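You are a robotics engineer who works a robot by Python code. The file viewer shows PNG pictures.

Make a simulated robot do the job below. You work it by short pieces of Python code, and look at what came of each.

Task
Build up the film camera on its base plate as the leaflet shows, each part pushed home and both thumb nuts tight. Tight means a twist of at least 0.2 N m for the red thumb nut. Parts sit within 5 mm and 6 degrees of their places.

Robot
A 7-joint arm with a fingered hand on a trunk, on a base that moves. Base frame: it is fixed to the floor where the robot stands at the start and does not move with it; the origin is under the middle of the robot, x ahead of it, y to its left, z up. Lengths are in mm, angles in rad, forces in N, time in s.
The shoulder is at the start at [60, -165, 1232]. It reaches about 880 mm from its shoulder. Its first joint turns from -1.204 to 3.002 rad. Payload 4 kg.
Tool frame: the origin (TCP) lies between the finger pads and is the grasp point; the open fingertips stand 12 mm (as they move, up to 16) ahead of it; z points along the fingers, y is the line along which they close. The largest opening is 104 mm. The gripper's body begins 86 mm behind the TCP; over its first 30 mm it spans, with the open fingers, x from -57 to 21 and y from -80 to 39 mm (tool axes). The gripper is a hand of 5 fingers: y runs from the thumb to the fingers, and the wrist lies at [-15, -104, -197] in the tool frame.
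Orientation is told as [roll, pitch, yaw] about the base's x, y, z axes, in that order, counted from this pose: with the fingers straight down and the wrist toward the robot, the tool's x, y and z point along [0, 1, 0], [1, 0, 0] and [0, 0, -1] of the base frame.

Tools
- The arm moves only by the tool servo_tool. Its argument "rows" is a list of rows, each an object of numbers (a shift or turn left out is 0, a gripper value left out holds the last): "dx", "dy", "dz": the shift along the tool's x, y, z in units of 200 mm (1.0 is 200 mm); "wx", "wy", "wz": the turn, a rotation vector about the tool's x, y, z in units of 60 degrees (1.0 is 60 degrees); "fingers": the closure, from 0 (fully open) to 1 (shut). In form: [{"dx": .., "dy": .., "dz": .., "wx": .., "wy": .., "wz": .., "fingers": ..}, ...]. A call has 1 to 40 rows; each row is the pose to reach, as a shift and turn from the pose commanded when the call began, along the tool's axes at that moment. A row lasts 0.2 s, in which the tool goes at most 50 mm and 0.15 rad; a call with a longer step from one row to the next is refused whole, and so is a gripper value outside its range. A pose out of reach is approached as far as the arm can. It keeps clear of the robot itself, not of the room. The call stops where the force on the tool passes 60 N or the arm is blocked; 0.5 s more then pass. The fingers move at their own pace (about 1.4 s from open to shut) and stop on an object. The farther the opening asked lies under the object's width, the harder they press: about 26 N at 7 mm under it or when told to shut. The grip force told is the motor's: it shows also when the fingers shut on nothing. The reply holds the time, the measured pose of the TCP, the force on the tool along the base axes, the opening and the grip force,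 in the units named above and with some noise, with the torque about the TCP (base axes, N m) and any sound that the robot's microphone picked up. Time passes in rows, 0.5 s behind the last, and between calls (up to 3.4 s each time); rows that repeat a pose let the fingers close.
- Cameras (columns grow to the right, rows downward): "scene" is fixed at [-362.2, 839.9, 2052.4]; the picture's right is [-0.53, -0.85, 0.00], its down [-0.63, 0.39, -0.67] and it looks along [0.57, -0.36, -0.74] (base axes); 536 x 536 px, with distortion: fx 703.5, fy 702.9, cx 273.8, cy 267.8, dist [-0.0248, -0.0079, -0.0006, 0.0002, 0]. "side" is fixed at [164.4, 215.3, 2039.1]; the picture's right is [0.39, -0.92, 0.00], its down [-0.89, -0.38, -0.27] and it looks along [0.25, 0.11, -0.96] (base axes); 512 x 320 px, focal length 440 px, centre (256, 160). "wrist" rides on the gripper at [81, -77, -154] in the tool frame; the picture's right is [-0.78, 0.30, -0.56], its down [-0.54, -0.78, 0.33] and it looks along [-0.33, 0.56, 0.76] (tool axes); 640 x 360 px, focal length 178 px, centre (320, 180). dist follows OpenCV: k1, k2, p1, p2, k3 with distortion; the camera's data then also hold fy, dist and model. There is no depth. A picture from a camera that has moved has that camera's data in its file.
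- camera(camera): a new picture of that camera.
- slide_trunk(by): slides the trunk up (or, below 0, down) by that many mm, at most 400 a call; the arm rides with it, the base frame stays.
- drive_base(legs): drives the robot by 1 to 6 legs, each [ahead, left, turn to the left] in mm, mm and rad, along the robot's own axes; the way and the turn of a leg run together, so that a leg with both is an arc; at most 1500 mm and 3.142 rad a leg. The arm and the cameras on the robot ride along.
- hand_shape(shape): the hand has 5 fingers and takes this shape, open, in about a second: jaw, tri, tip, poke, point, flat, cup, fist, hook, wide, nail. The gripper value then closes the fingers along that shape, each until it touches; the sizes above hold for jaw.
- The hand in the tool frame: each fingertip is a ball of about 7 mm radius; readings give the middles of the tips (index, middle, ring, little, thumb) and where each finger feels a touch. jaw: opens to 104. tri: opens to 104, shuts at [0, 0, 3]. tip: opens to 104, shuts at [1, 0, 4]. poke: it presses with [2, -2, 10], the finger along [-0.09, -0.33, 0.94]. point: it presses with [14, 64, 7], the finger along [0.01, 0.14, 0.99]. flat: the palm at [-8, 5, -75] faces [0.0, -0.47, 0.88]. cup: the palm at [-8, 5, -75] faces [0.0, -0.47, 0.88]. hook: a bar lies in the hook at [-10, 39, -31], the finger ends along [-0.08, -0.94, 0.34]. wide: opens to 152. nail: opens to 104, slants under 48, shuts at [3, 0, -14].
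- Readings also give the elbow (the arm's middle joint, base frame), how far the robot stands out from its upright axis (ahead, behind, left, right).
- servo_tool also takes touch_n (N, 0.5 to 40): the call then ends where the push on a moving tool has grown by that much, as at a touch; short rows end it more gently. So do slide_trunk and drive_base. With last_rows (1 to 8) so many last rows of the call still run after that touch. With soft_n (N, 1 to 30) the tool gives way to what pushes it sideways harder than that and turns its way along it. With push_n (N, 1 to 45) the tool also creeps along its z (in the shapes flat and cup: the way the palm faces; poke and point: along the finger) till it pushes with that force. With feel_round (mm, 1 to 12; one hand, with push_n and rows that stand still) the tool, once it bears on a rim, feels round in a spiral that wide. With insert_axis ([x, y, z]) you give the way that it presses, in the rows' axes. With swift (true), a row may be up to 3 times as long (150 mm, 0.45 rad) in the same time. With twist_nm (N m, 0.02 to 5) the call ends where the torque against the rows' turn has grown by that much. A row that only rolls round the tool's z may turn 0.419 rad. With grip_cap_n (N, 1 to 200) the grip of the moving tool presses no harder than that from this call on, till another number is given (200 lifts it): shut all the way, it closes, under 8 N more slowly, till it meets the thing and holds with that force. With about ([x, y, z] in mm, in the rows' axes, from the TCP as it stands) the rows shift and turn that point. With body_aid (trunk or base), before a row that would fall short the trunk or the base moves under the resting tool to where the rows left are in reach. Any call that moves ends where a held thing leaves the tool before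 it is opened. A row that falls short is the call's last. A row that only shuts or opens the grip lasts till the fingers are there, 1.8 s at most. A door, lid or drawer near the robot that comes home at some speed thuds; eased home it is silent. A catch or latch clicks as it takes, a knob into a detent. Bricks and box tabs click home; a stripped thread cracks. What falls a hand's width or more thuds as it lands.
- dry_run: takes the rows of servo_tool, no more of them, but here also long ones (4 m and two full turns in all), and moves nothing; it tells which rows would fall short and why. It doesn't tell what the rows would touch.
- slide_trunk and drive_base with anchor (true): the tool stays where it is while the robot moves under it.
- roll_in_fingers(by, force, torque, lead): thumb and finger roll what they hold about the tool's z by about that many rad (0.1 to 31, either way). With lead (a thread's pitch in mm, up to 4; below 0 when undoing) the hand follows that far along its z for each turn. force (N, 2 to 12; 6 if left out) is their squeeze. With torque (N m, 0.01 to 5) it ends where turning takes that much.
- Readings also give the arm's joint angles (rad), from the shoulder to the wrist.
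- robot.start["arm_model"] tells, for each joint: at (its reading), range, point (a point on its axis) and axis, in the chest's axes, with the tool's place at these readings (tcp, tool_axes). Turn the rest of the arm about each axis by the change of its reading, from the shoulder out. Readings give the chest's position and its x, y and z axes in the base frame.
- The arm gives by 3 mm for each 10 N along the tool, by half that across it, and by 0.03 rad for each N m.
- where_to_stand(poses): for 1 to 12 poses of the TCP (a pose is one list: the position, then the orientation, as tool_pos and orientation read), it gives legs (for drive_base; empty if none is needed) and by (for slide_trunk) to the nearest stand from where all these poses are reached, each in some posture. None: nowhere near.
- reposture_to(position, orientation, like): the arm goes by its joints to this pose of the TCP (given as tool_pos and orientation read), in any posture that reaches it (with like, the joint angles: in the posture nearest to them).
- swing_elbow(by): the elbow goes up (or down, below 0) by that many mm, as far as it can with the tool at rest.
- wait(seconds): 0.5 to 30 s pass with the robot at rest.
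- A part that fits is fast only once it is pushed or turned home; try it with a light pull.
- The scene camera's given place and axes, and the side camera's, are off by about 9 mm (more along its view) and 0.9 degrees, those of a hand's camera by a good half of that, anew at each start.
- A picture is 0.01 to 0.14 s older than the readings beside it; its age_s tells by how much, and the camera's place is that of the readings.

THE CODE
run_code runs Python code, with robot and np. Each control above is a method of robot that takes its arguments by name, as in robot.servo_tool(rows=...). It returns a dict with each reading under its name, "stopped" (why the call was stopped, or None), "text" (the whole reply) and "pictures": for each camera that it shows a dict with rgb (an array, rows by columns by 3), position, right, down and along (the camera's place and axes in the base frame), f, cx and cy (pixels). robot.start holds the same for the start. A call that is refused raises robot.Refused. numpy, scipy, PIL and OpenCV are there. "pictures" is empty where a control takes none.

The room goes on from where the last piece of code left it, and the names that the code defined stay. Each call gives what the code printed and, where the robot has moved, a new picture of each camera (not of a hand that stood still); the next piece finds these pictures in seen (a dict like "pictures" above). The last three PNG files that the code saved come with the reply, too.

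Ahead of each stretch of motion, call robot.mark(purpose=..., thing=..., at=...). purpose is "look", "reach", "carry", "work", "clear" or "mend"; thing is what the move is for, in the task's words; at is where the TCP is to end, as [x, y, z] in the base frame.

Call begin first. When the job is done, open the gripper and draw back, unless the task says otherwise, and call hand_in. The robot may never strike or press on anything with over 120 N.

Request:
begin()

```text
The code runs in /workdir/runs/start0.
t: 0.0
tool_pos: [211.5, 231.0, 1285.3]
orientation: [0.0, 0.002, 0.0]
force: [1.0, -1.2, 0.1]
ft_torque: [0.02, -0.02, 0.02]
opening: 103.7
grasp_force: 0.1
shape: jaw
fingertips: [[5.9, 57.9, 2.8], [-10.7, 58.6, 4.2], [-27.9, 58.9, -0.1], [-43.8, 57.3, -19.4], [0.2, -59.0, 2.1]]
joint angles: [2.466, -0.239, -1.204, 1.731, 1.868, -1.822, 2.054]
elbow: [257.8, -65.7, 1493.6]
trunk travel left (down, up): [-727.0, 183.0]
robot x, y, heading: [-0.4, 3.1, 0.001]
stands out: [340.0, 240.0, 266.0, 240.0]
chest position: [2.3, 0.1, 1231.5]
chest axes: [[1.0, 0.0, -0.0013], [0.0, 1.0, -0.0001], [0.0013, 0.0001, 1.0]]
at 0 s; pictures: scene, wrist, side
```

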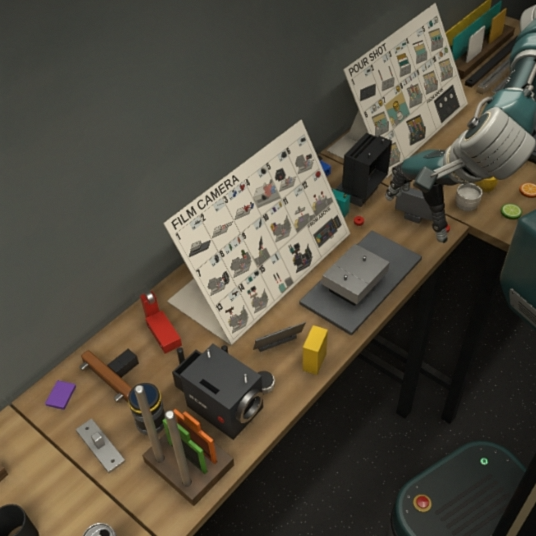

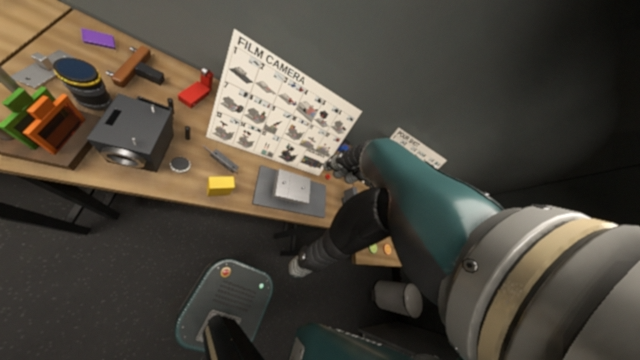

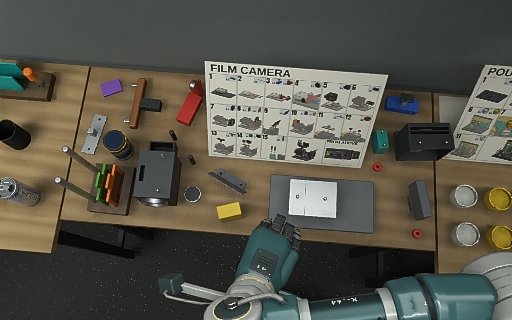

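```python
import numpy as np, cv2
from PIL import Image
print(robot.start.keys())
for k,v in robot.start.items():
    if k not in('pictures',): print(k, v)
for k,p in robot.start['pictures'].items():
    print(k,{a:(b if a!='rgb' else b.shape) for a,b in p.items()})
def crop(p,x0,y0,x1,y1,s,name):
    im=Image.fromarray(p['rgb'] if isinstance(p,dict) else p).crop((x0,y0,x1,y1)).resize((int((x1-x0)*s),int((y1-y0)*s)),Image.LANCZOS); im.save(name)
P=robot.start['pictures']
crop(P['scene'],150,100,370,350,5,'a.png')
crop(P['side'],190,50,400,180,6,'b.png')
crop(P['wrist'],190,20,380,200,6,'c.png')
```

```text
dict_keys(['stopped', 'text', 't', 'tool_pos', 'orientation', 'force', 'ft_torque', 'opening', 'grasp_force', 'shape', 'fingertips', 'joint angles', 'elbow', 'trunk travel left (down, up)', 'robot x, y, heading', 'stands out', 'chest position', 'chest axes', 'pictures', 'arm_model'])
stopped None
text t: 0.0
tool_pos: [211.5, 231.0, 1285.3]
orientation: [0.0, 0.002, 0.0]
force: [1.0, -1.2, 0.1]
ft_torque: [0.02, -0.02, 0.02]
opening: 103.7
grasp_force: 0.1
shape: jaw
fingertips: [[5.9, 57.9, 2.8], [-10.7, 58.6, 4.2], [-27.9, 58.9, -0.1], [-43.8, 57.3, -19.4], [0.2, -59.0, 2.1]]
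joint angles: [2.466, -0.239, -1.204, 1.731, 1.868, -1.822, 2.054]
elbow: [257.8, -65.7, 1493.6]
trunk travel left (down, up): [-727.0, 183.0]
robot x, y, heading: [-0.4, 3.1, 0.001]
stands out: [340.0, 240.0, 266.0, 240.0]
chest position: [2.3, 0.1, 1231.5]
chest axes: [[1.0, 0.0, -0.0013], [0.0, 1.0, -0.0001], [0.0013, 0.0001, 1.0]]
t 0.0
tool_pos [211.5, 231.0, 1285.3]
orientation [0.0, 0.002, 0.0]
force [1.0, -1.2, 0.1]
ft_torque [0.02, -0.02, 0.02]
opening 103.7
grasp_force 0.1
shape jaw
fingertips [[5.9, 57.9, 2.8], [-10.7, 58.6, 4.2], [-27.9, 58.9, -0.1], [-43.8, 57.3, -19.4], [0.2, -59.0, 2.1]]
joint angles [2.466, -0.239, -1.204, 1.731, 1.868, -1.822, 2.054]
elbow [257.8, -65.7, 1493.6]
trunk travel left (down, up) [-727.0, 183.0]
robot x, y, heading [-0.4, 3.1, 0.001]
stands out [340.0, 240.0, 266.0, 240.0]
chest position [2.3, 0.1, 1231.5]
chest axes [[1.0, 0.0, -0.0013], [0.0, 1.0, -0.0001], [0.0013, 0.0001, 1.0]]
arm_model {'at': [2.46667, -0.23911, -1.20428, 1.73189, 1.8682, -1.82265, 2.05408], 'range': [[-1.15192, 2.96706], [-0.40143, 2.56563], [-2.56563, 2.56563], [0.03491, 2.51327], [-2.86234, 2.86234], [-2.00713, 2.00713], [-3.00197, 3.00197]], 'point': [[58.4, -95.1, 0.0], [58.4, -165.1, 0.0], [120.3, -141.0, 77.4], [256.2, -66.5, 259.1], [214.6, 28.9, 267.0], [103.7, 215.4, 251.4], [136.8, 215.5, 207.5]], 'axis': [[0.0, -1.0, -0.0001], [0.7815, 0.0001, -0.6239], [0.6061, 0.2367, 0.7593], [-0.6767, -0.3482, 0.6487], [-0.5097, 0.8574, -0.0715], [0.7062, 0.4644, 0.5344], [0.6029, 0.0012, -0.7978]], 'slides': [False, False, False, False, False, False, False], 'tcp': [208.4, 230.7, 54.3], 'tool_axes': [[-0.0006, 1.0, 0.0011], [1.0, 0.0006, 0.0013], [0.0013, 0.0011, -1.0]]}
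scene {'position': array([-362.2,  839.9, 2052.4]), 'right': array([-0.5319, -0.8468,  0.    ]), 'down': array([-0.6272,  0.3939, -0.6719]), 'along': array([ 0.569 , -0.3574, -0.7406]), 'f': 703.5, 'cx': 273.8, 'cy': 267.8, 'fy': 702.9, 'dist': array([-0.0248, -0.0079, -0.0006,  0.0002,  0.    ]), 'model': 'radial', 'age_s': 0.03, 'rgb': (536, 536, 3)}
wrist {'position': array([ 134.1,  311.6, 1440.1]), 'right': array([ 0.2974, -0.7759,  0.5564]), 'down': array([-0.7764, -0.5358, -0.3319]), 'along': array([ 0.5556, -0.3332, -0.7618]), 'f': 177.8, 'cx': 320.0, 'cy': 180.0, 'age_s': 0.044, 'rgb': (360, 640, 3)}
side {'position': array([ 164.4,  215.3, 2039.1]), 'right': array([ 0.3908, -0.9205,  0.    ]), 'down': array([-0.886 , -0.3762, -0.2709]), 'along': array([ 0.2494,  0.1059, -0.9626]), 'f': 439.6, 'cx': 256.0, 'cy': 160.0, 'age_s': 0.046, 'rgb': (320, 512, 3)}
at 0 s; pictures: a.png, b.png, c.png
```

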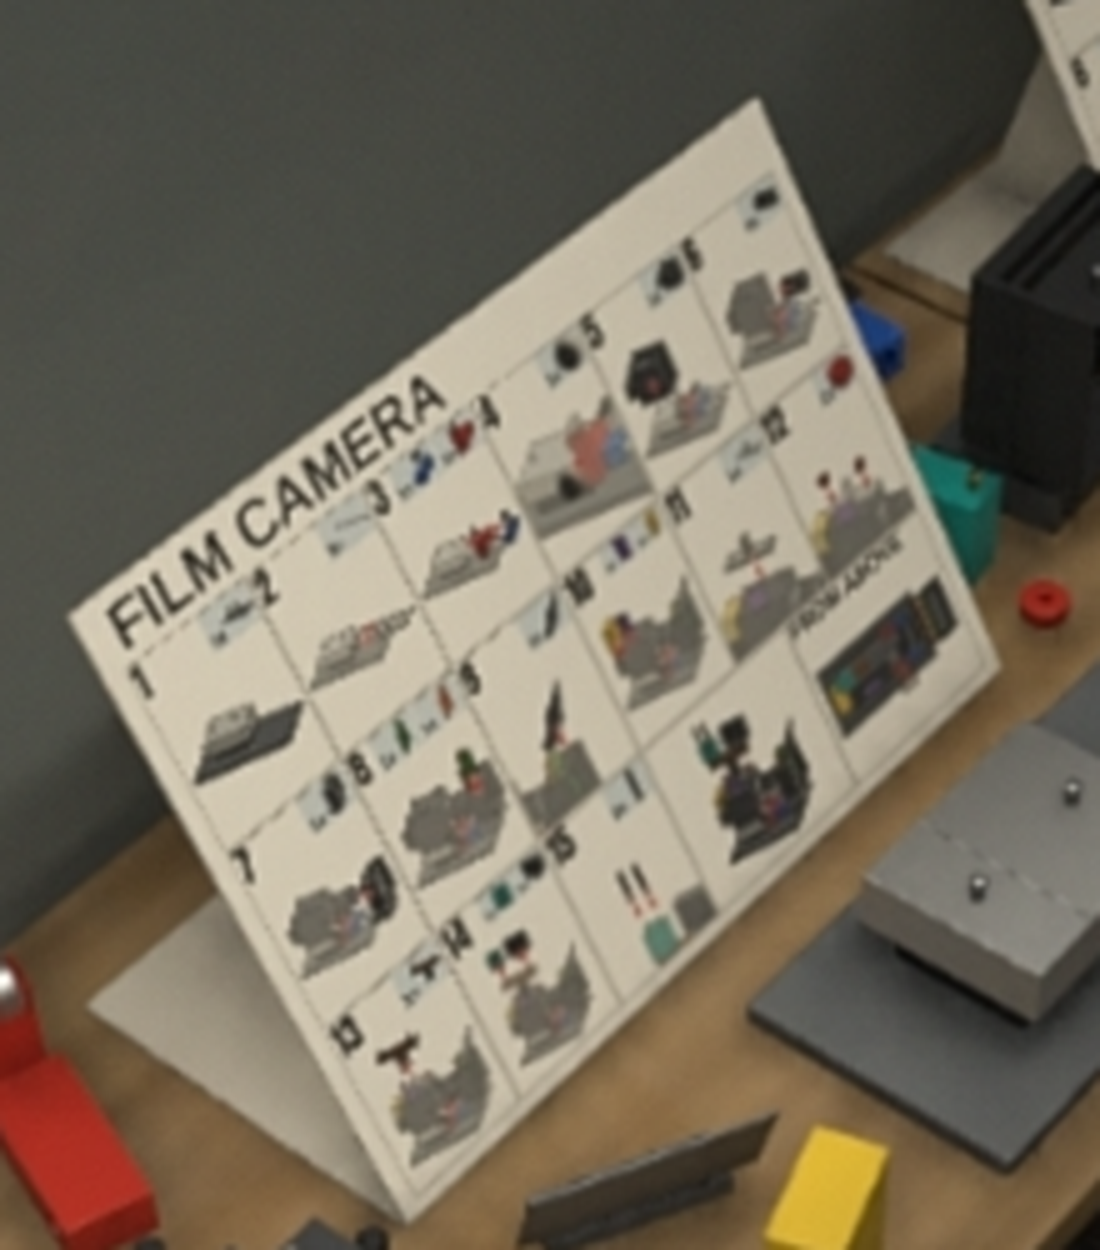

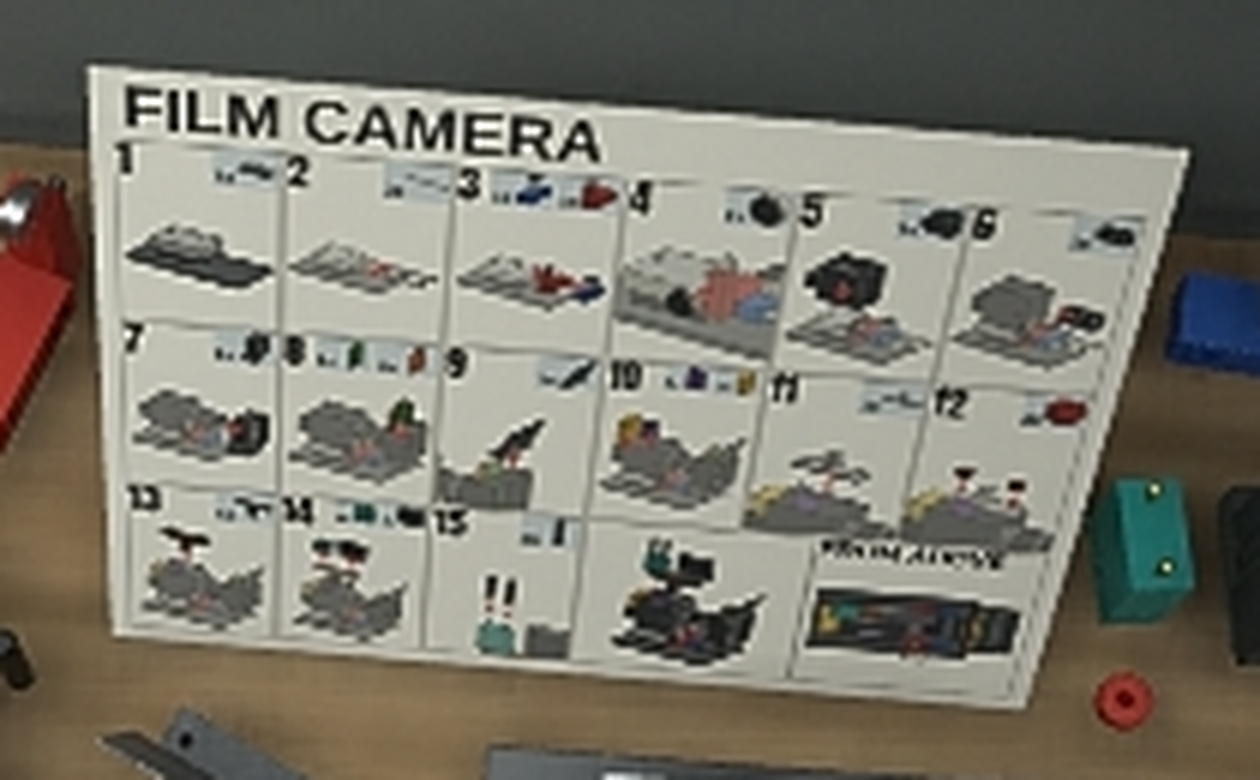

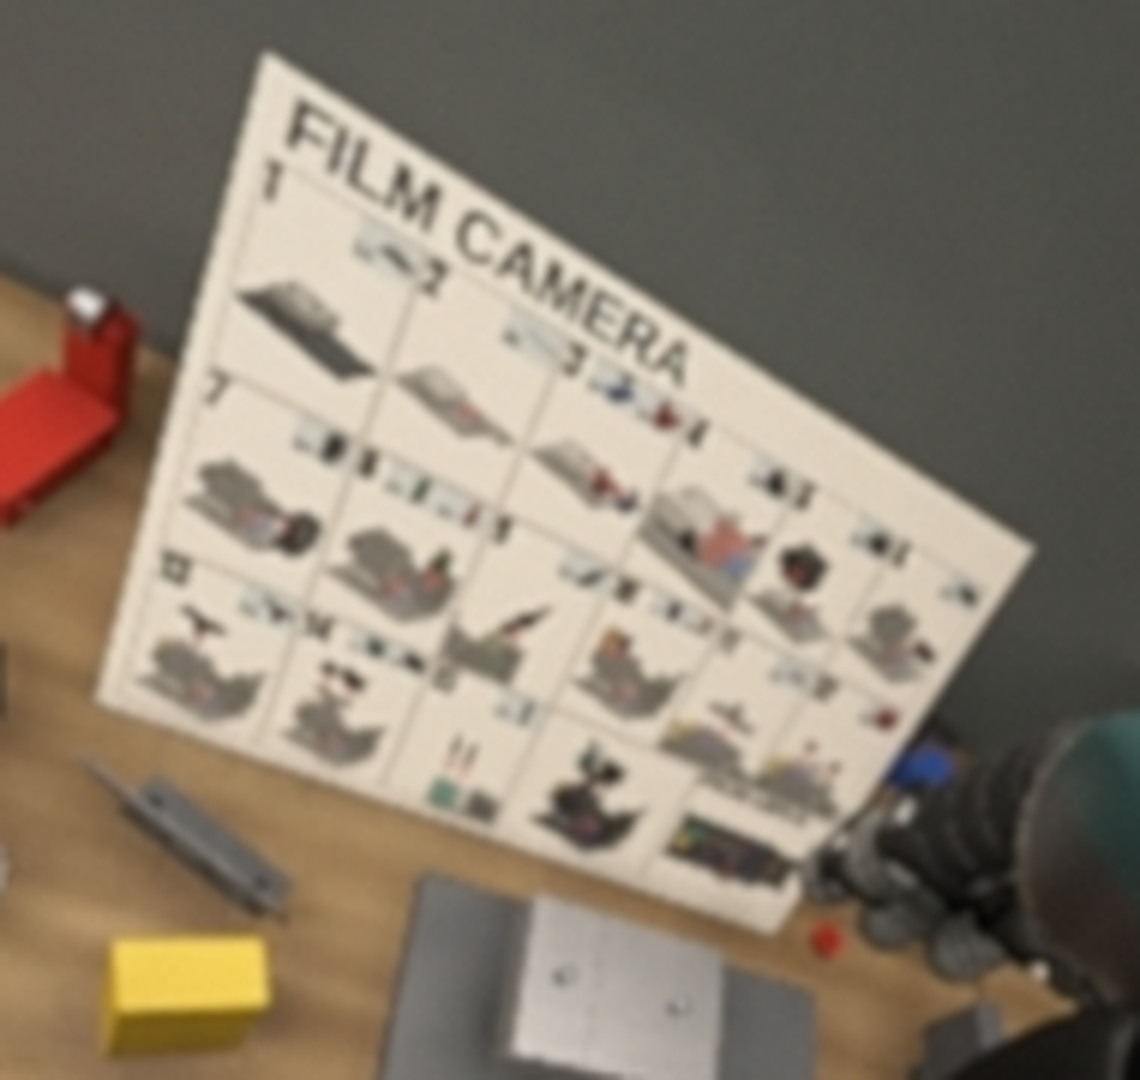

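```python
import time
def avg(cam,n=12):
    ims=[];
    for i in range(n):
        r=robot.camera(camera=cam); p=r['pictures'][cam]; ims.append(p['rgb'].astype(np.float32))
    p=dict(p); p['f32']=np.mean(ims,0); p['rgb']=np.clip(p['f32']+.5,0,255).astype(np.uint8); p['sd']=np.std(ims,0).mean()
    return p
t0=time.time()
S0=avg('scene',16); D0=avg('side',16); W0=avg('wrist',16)
print(time.time()-t0,S0['sd'],D0['sd'],W0['sd'])
r=robot.camera(camera='side'); print(r['text'])
crop(S0,0,230,340,536,4,'a.png')
crop(D0,40,60,270,240,6,'b.png')
crop(D0,250,70,480,250,6,'c.png')
```

```text
20.187731742858887 0.7444298 0.7284296 4.8502135
taken
at 0 s; pictures: a.png, b.png, c.png
```

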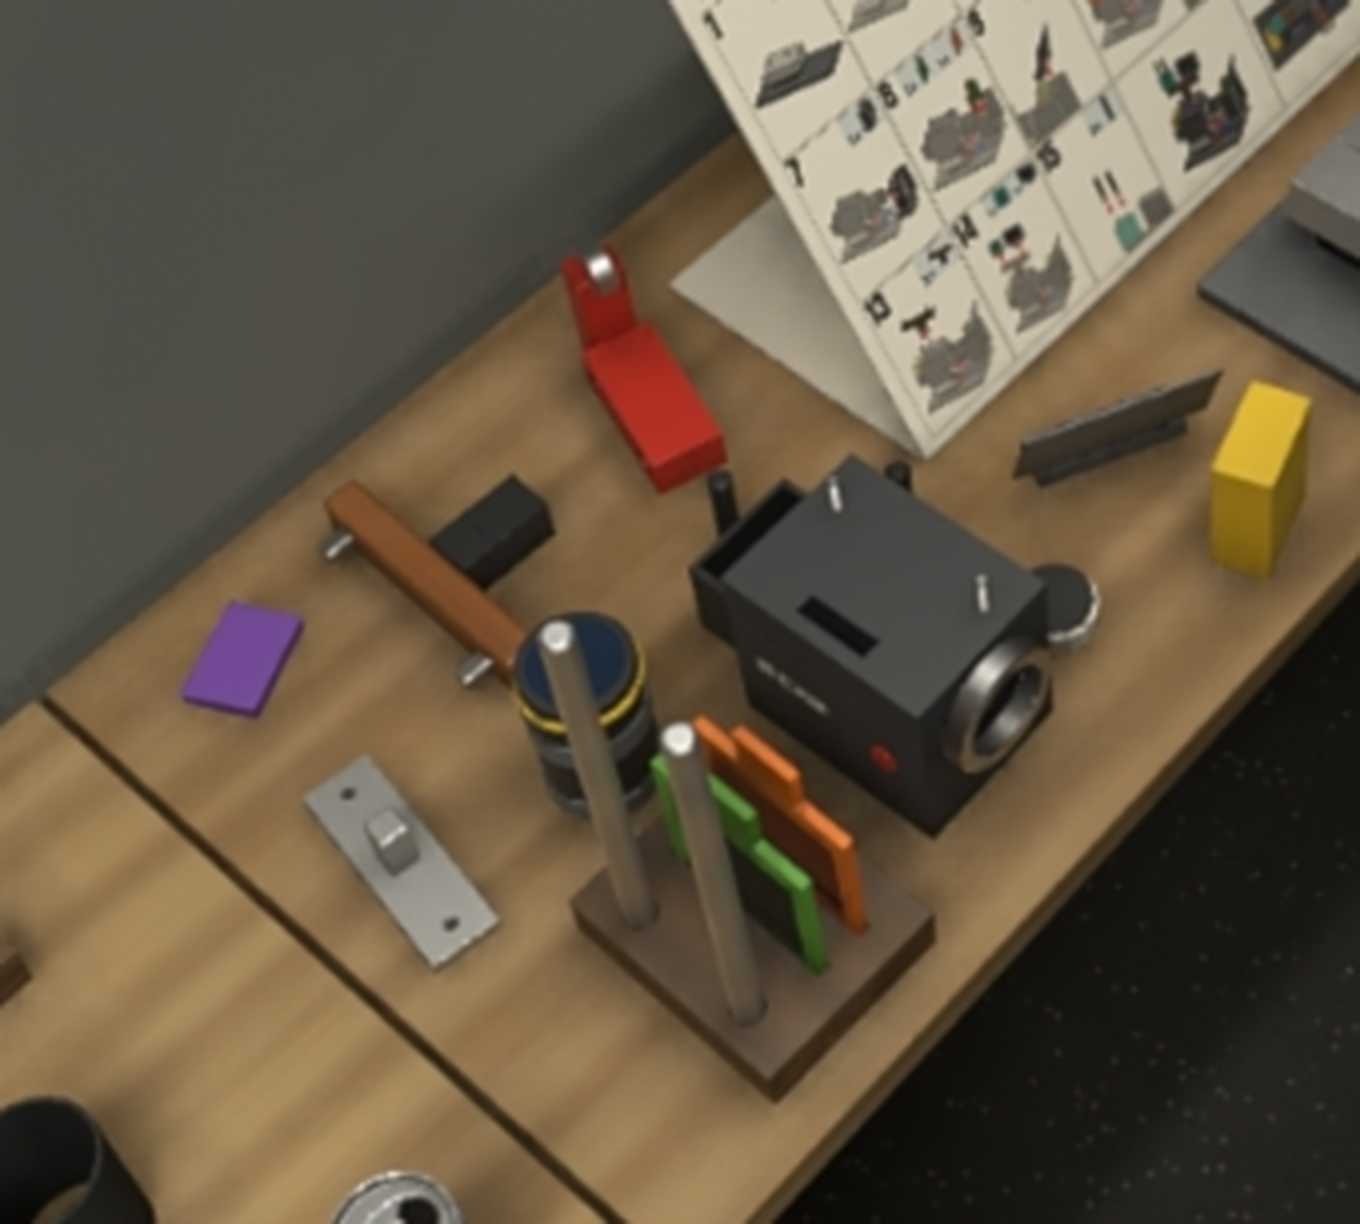

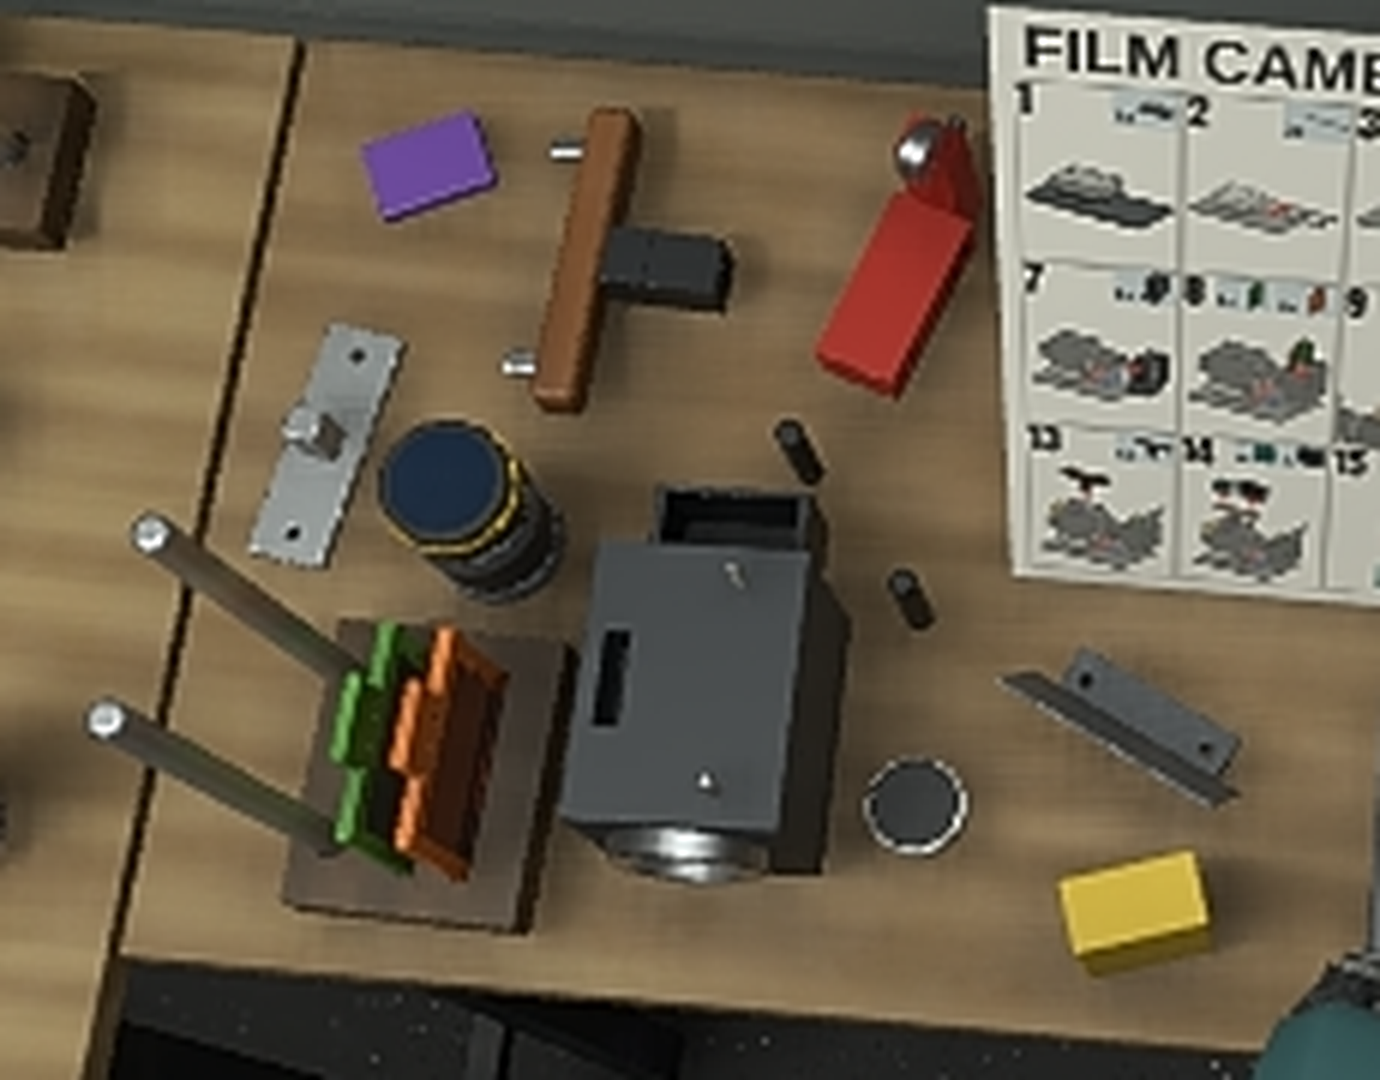

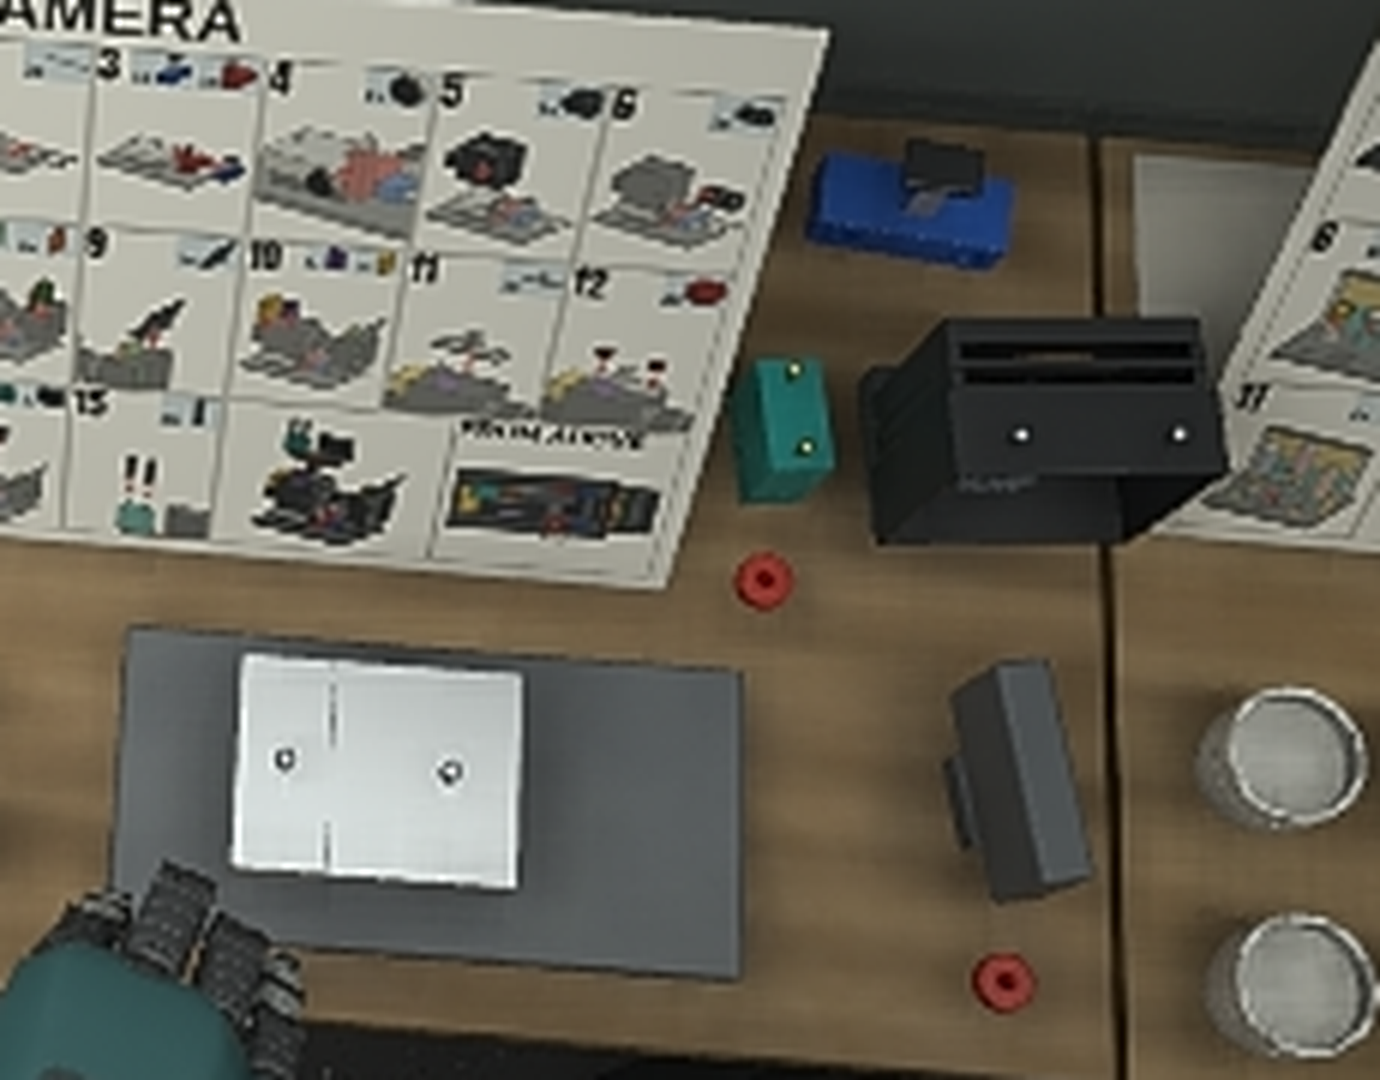

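```python
from scipy.spatial.transform import Rotation as Rot
from scipy.optimize import least_squares
def camR(p):
    R=np.array([p['right'],p['down'],p['along']],float); u,s,vt=np.linalg.svd(R); return u@vt
def K(p): return np.array([[p['f'],0,p['cx']],[0,p.get('fy',p['f']),p['cy']],[0,0,1.]])
def proj(p,X):
    X=np.asarray(X,float); sh=X.shape; Xc=(X.reshape(-1,3)-p['position'])@camR(p).T
    x=Xc[:,0]/Xc[:,2]; y=Xc[:,1]/Xc[:,2]
    if 'dist' in p:
        k1,k2,p1,p2,k3=p['dist']; r2=x*x+y*y; c=1+k1*r2+k2*r2**2+k3*r2**3
        x,y=x*c+2*p1*x*y+p2*(r2+2*x*x), y*c+p1*(r2+2*y*y)+2*p2*x*y
    return np.stack([p['f']*x+p['cx'],p.get('fy',p['f'])*y+p['cy']],-1).reshape(sh[:-1]+(2,))
def ray(p,uv):
    uv=np.array(uv,float).reshape(1,1,2)
    n=cv2.undistortPoints(uv,K(p),np.array(p.get('dist',np.zeros(5)),float)).ravel()
    d=camR(p).T@np.array([n[0],n[1],1]); return d/np.linalg.norm(d)
def onz(p,uv,z):
    d=ray(p,uv); o=np.array(p['position']); return o+d*(z-o[2])/d[2]
def tri(*obs):
    A=np.zeros((3,3)); b=np.zeros(3)
    for p,uv in obs:
        d=ray(p,uv); M=np.eye(3)-np.outer(d,d); A+=M; b+=M@np.array(p['position'])
    X=np.linalg.solve(A,b); return X,[np.round(proj(p,X)-uv,1) for p,uv in obs]
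np.set_printoptions(precision=2,suppress=True,linewidth=160)
# leaflet corners
ls=[(150+68/5,100+614/5),(150+757/5,100+97/5),(150+1000/5,100+668/5),(150+408/5,100+1222/5)]
ld=[(190+88/6,50+66/6),(190+1190/6,50+150/6),(190+1026/6,50+709/6),(190+112/6,50+636/6)]
lw=[(190+267/6,20+50/6),(190+1035/6,20+547/6),(190+773/6,20+933/6),(190+97/6,20+700/6)]
for a,b,c in zip(ls,ld,lw): print(tri((S0,a),(D0,b)),tri((S0,a),(D0,b),(W0,c)))
for nm,a,b in [('nut',(150+1045/5,100+600/5),(250+764/6,70+578/6)),('pin1',(150+978/5,100+884/5),(250+285/6,70+759/6)),('pin2',(150+1073/5,100+790/5),(250+449/6,70+771/6)),('rod1',(557/4,230+636/4),(40+150/6,60+532/6)),('rod2',(679/4,230+739/4),(40+105/6,60+719/6)),('purple',(243/4,230+655/4),(40+428/6,60+163/6))]:
    print(nm,tri((S0,a),(D0,b)))
def rect(p,c,W=1500,H=1000):
    Hm=cv2.getPerspectiveTransform(np.float32([[0,0],[W,0],[W,H],[0,H]]),np.float32(c)-.5)
    return cv2.warpPerspective(p['rgb'],Hm,(W,H),flags=cv2.INTER_LANCZOS4|cv2.WARP_INVERSE_MAP)
Image.fromarray(rect(S0,ls)).save('a.png');Image.fromarray(rect(D0,ld)).save('b.png')
crop(S0,290,110,480,340,6,'c.png')
```

```text
(array([ 565.31,  511.35, 1127.23]), [array([-3.5, -2.3]), array([0.9, 3.4])]) (array([ 562.21,  511.  , 1136.34]), [array([-3.2, -4.9]), array([0. , 2.6]), array([-1.2,  2.3])])
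(array([ 694.12,  112.88, 1131.1 ]), [array([-3.1, -1.7]), array([0.7, 3.4])]) (array([ 690.76,  118.05, 1137.28]), [array([-4.1, -2.5]), array([-1.1,  2.6]), array([0.8, 1.8])])
(array([549.99,  63.77, 872.03]), [array([-3.8, -1.4]), array([1. , 3.4])]) (array([549.94,  70.68, 879.8 ]), [array([-5.9, -2.7]), array([-0.8,  1.7]), array([0.9, 2.6])])
(array([418.49, 462.4 , 872.59]), [array([-4.1, -1.9]), array([0.9, 3.3])]) (array([419.1 , 464.19, 884.74]), [array([-5.2, -5.3]), array([-0.1,  1.6]), array([-1. ,  3.6])])
nut (array([568.05,  25.59, 882.8 ]), [array([-4. , -1.5]), array([1.1, 3.6])])
pin1 (array([393.53, 196.42, 945.97]), [array([-3.8, -1.4]), array([0.9, 3.3])])
pin2 (array([415.05, 130.98, 947.17]), [array([-4. , -1.4]), array([1. , 3.5])])
rod1 (array([ 257.32,  705.44, 1119.82]), [array([-4.2, -2.2]), array([1. , 3.2])])
rod2 (array([ 190.32,  685.62, 1120.28]), [array([-4.1, -2. ]), array([0.9, 3.1])])
purple (array([495.48, 805.71, 872.28]), [array([-4.9, -2.9]), array([1.1, 3.7])])
at 0 s; pictures: a.png, b.png, c.png
```

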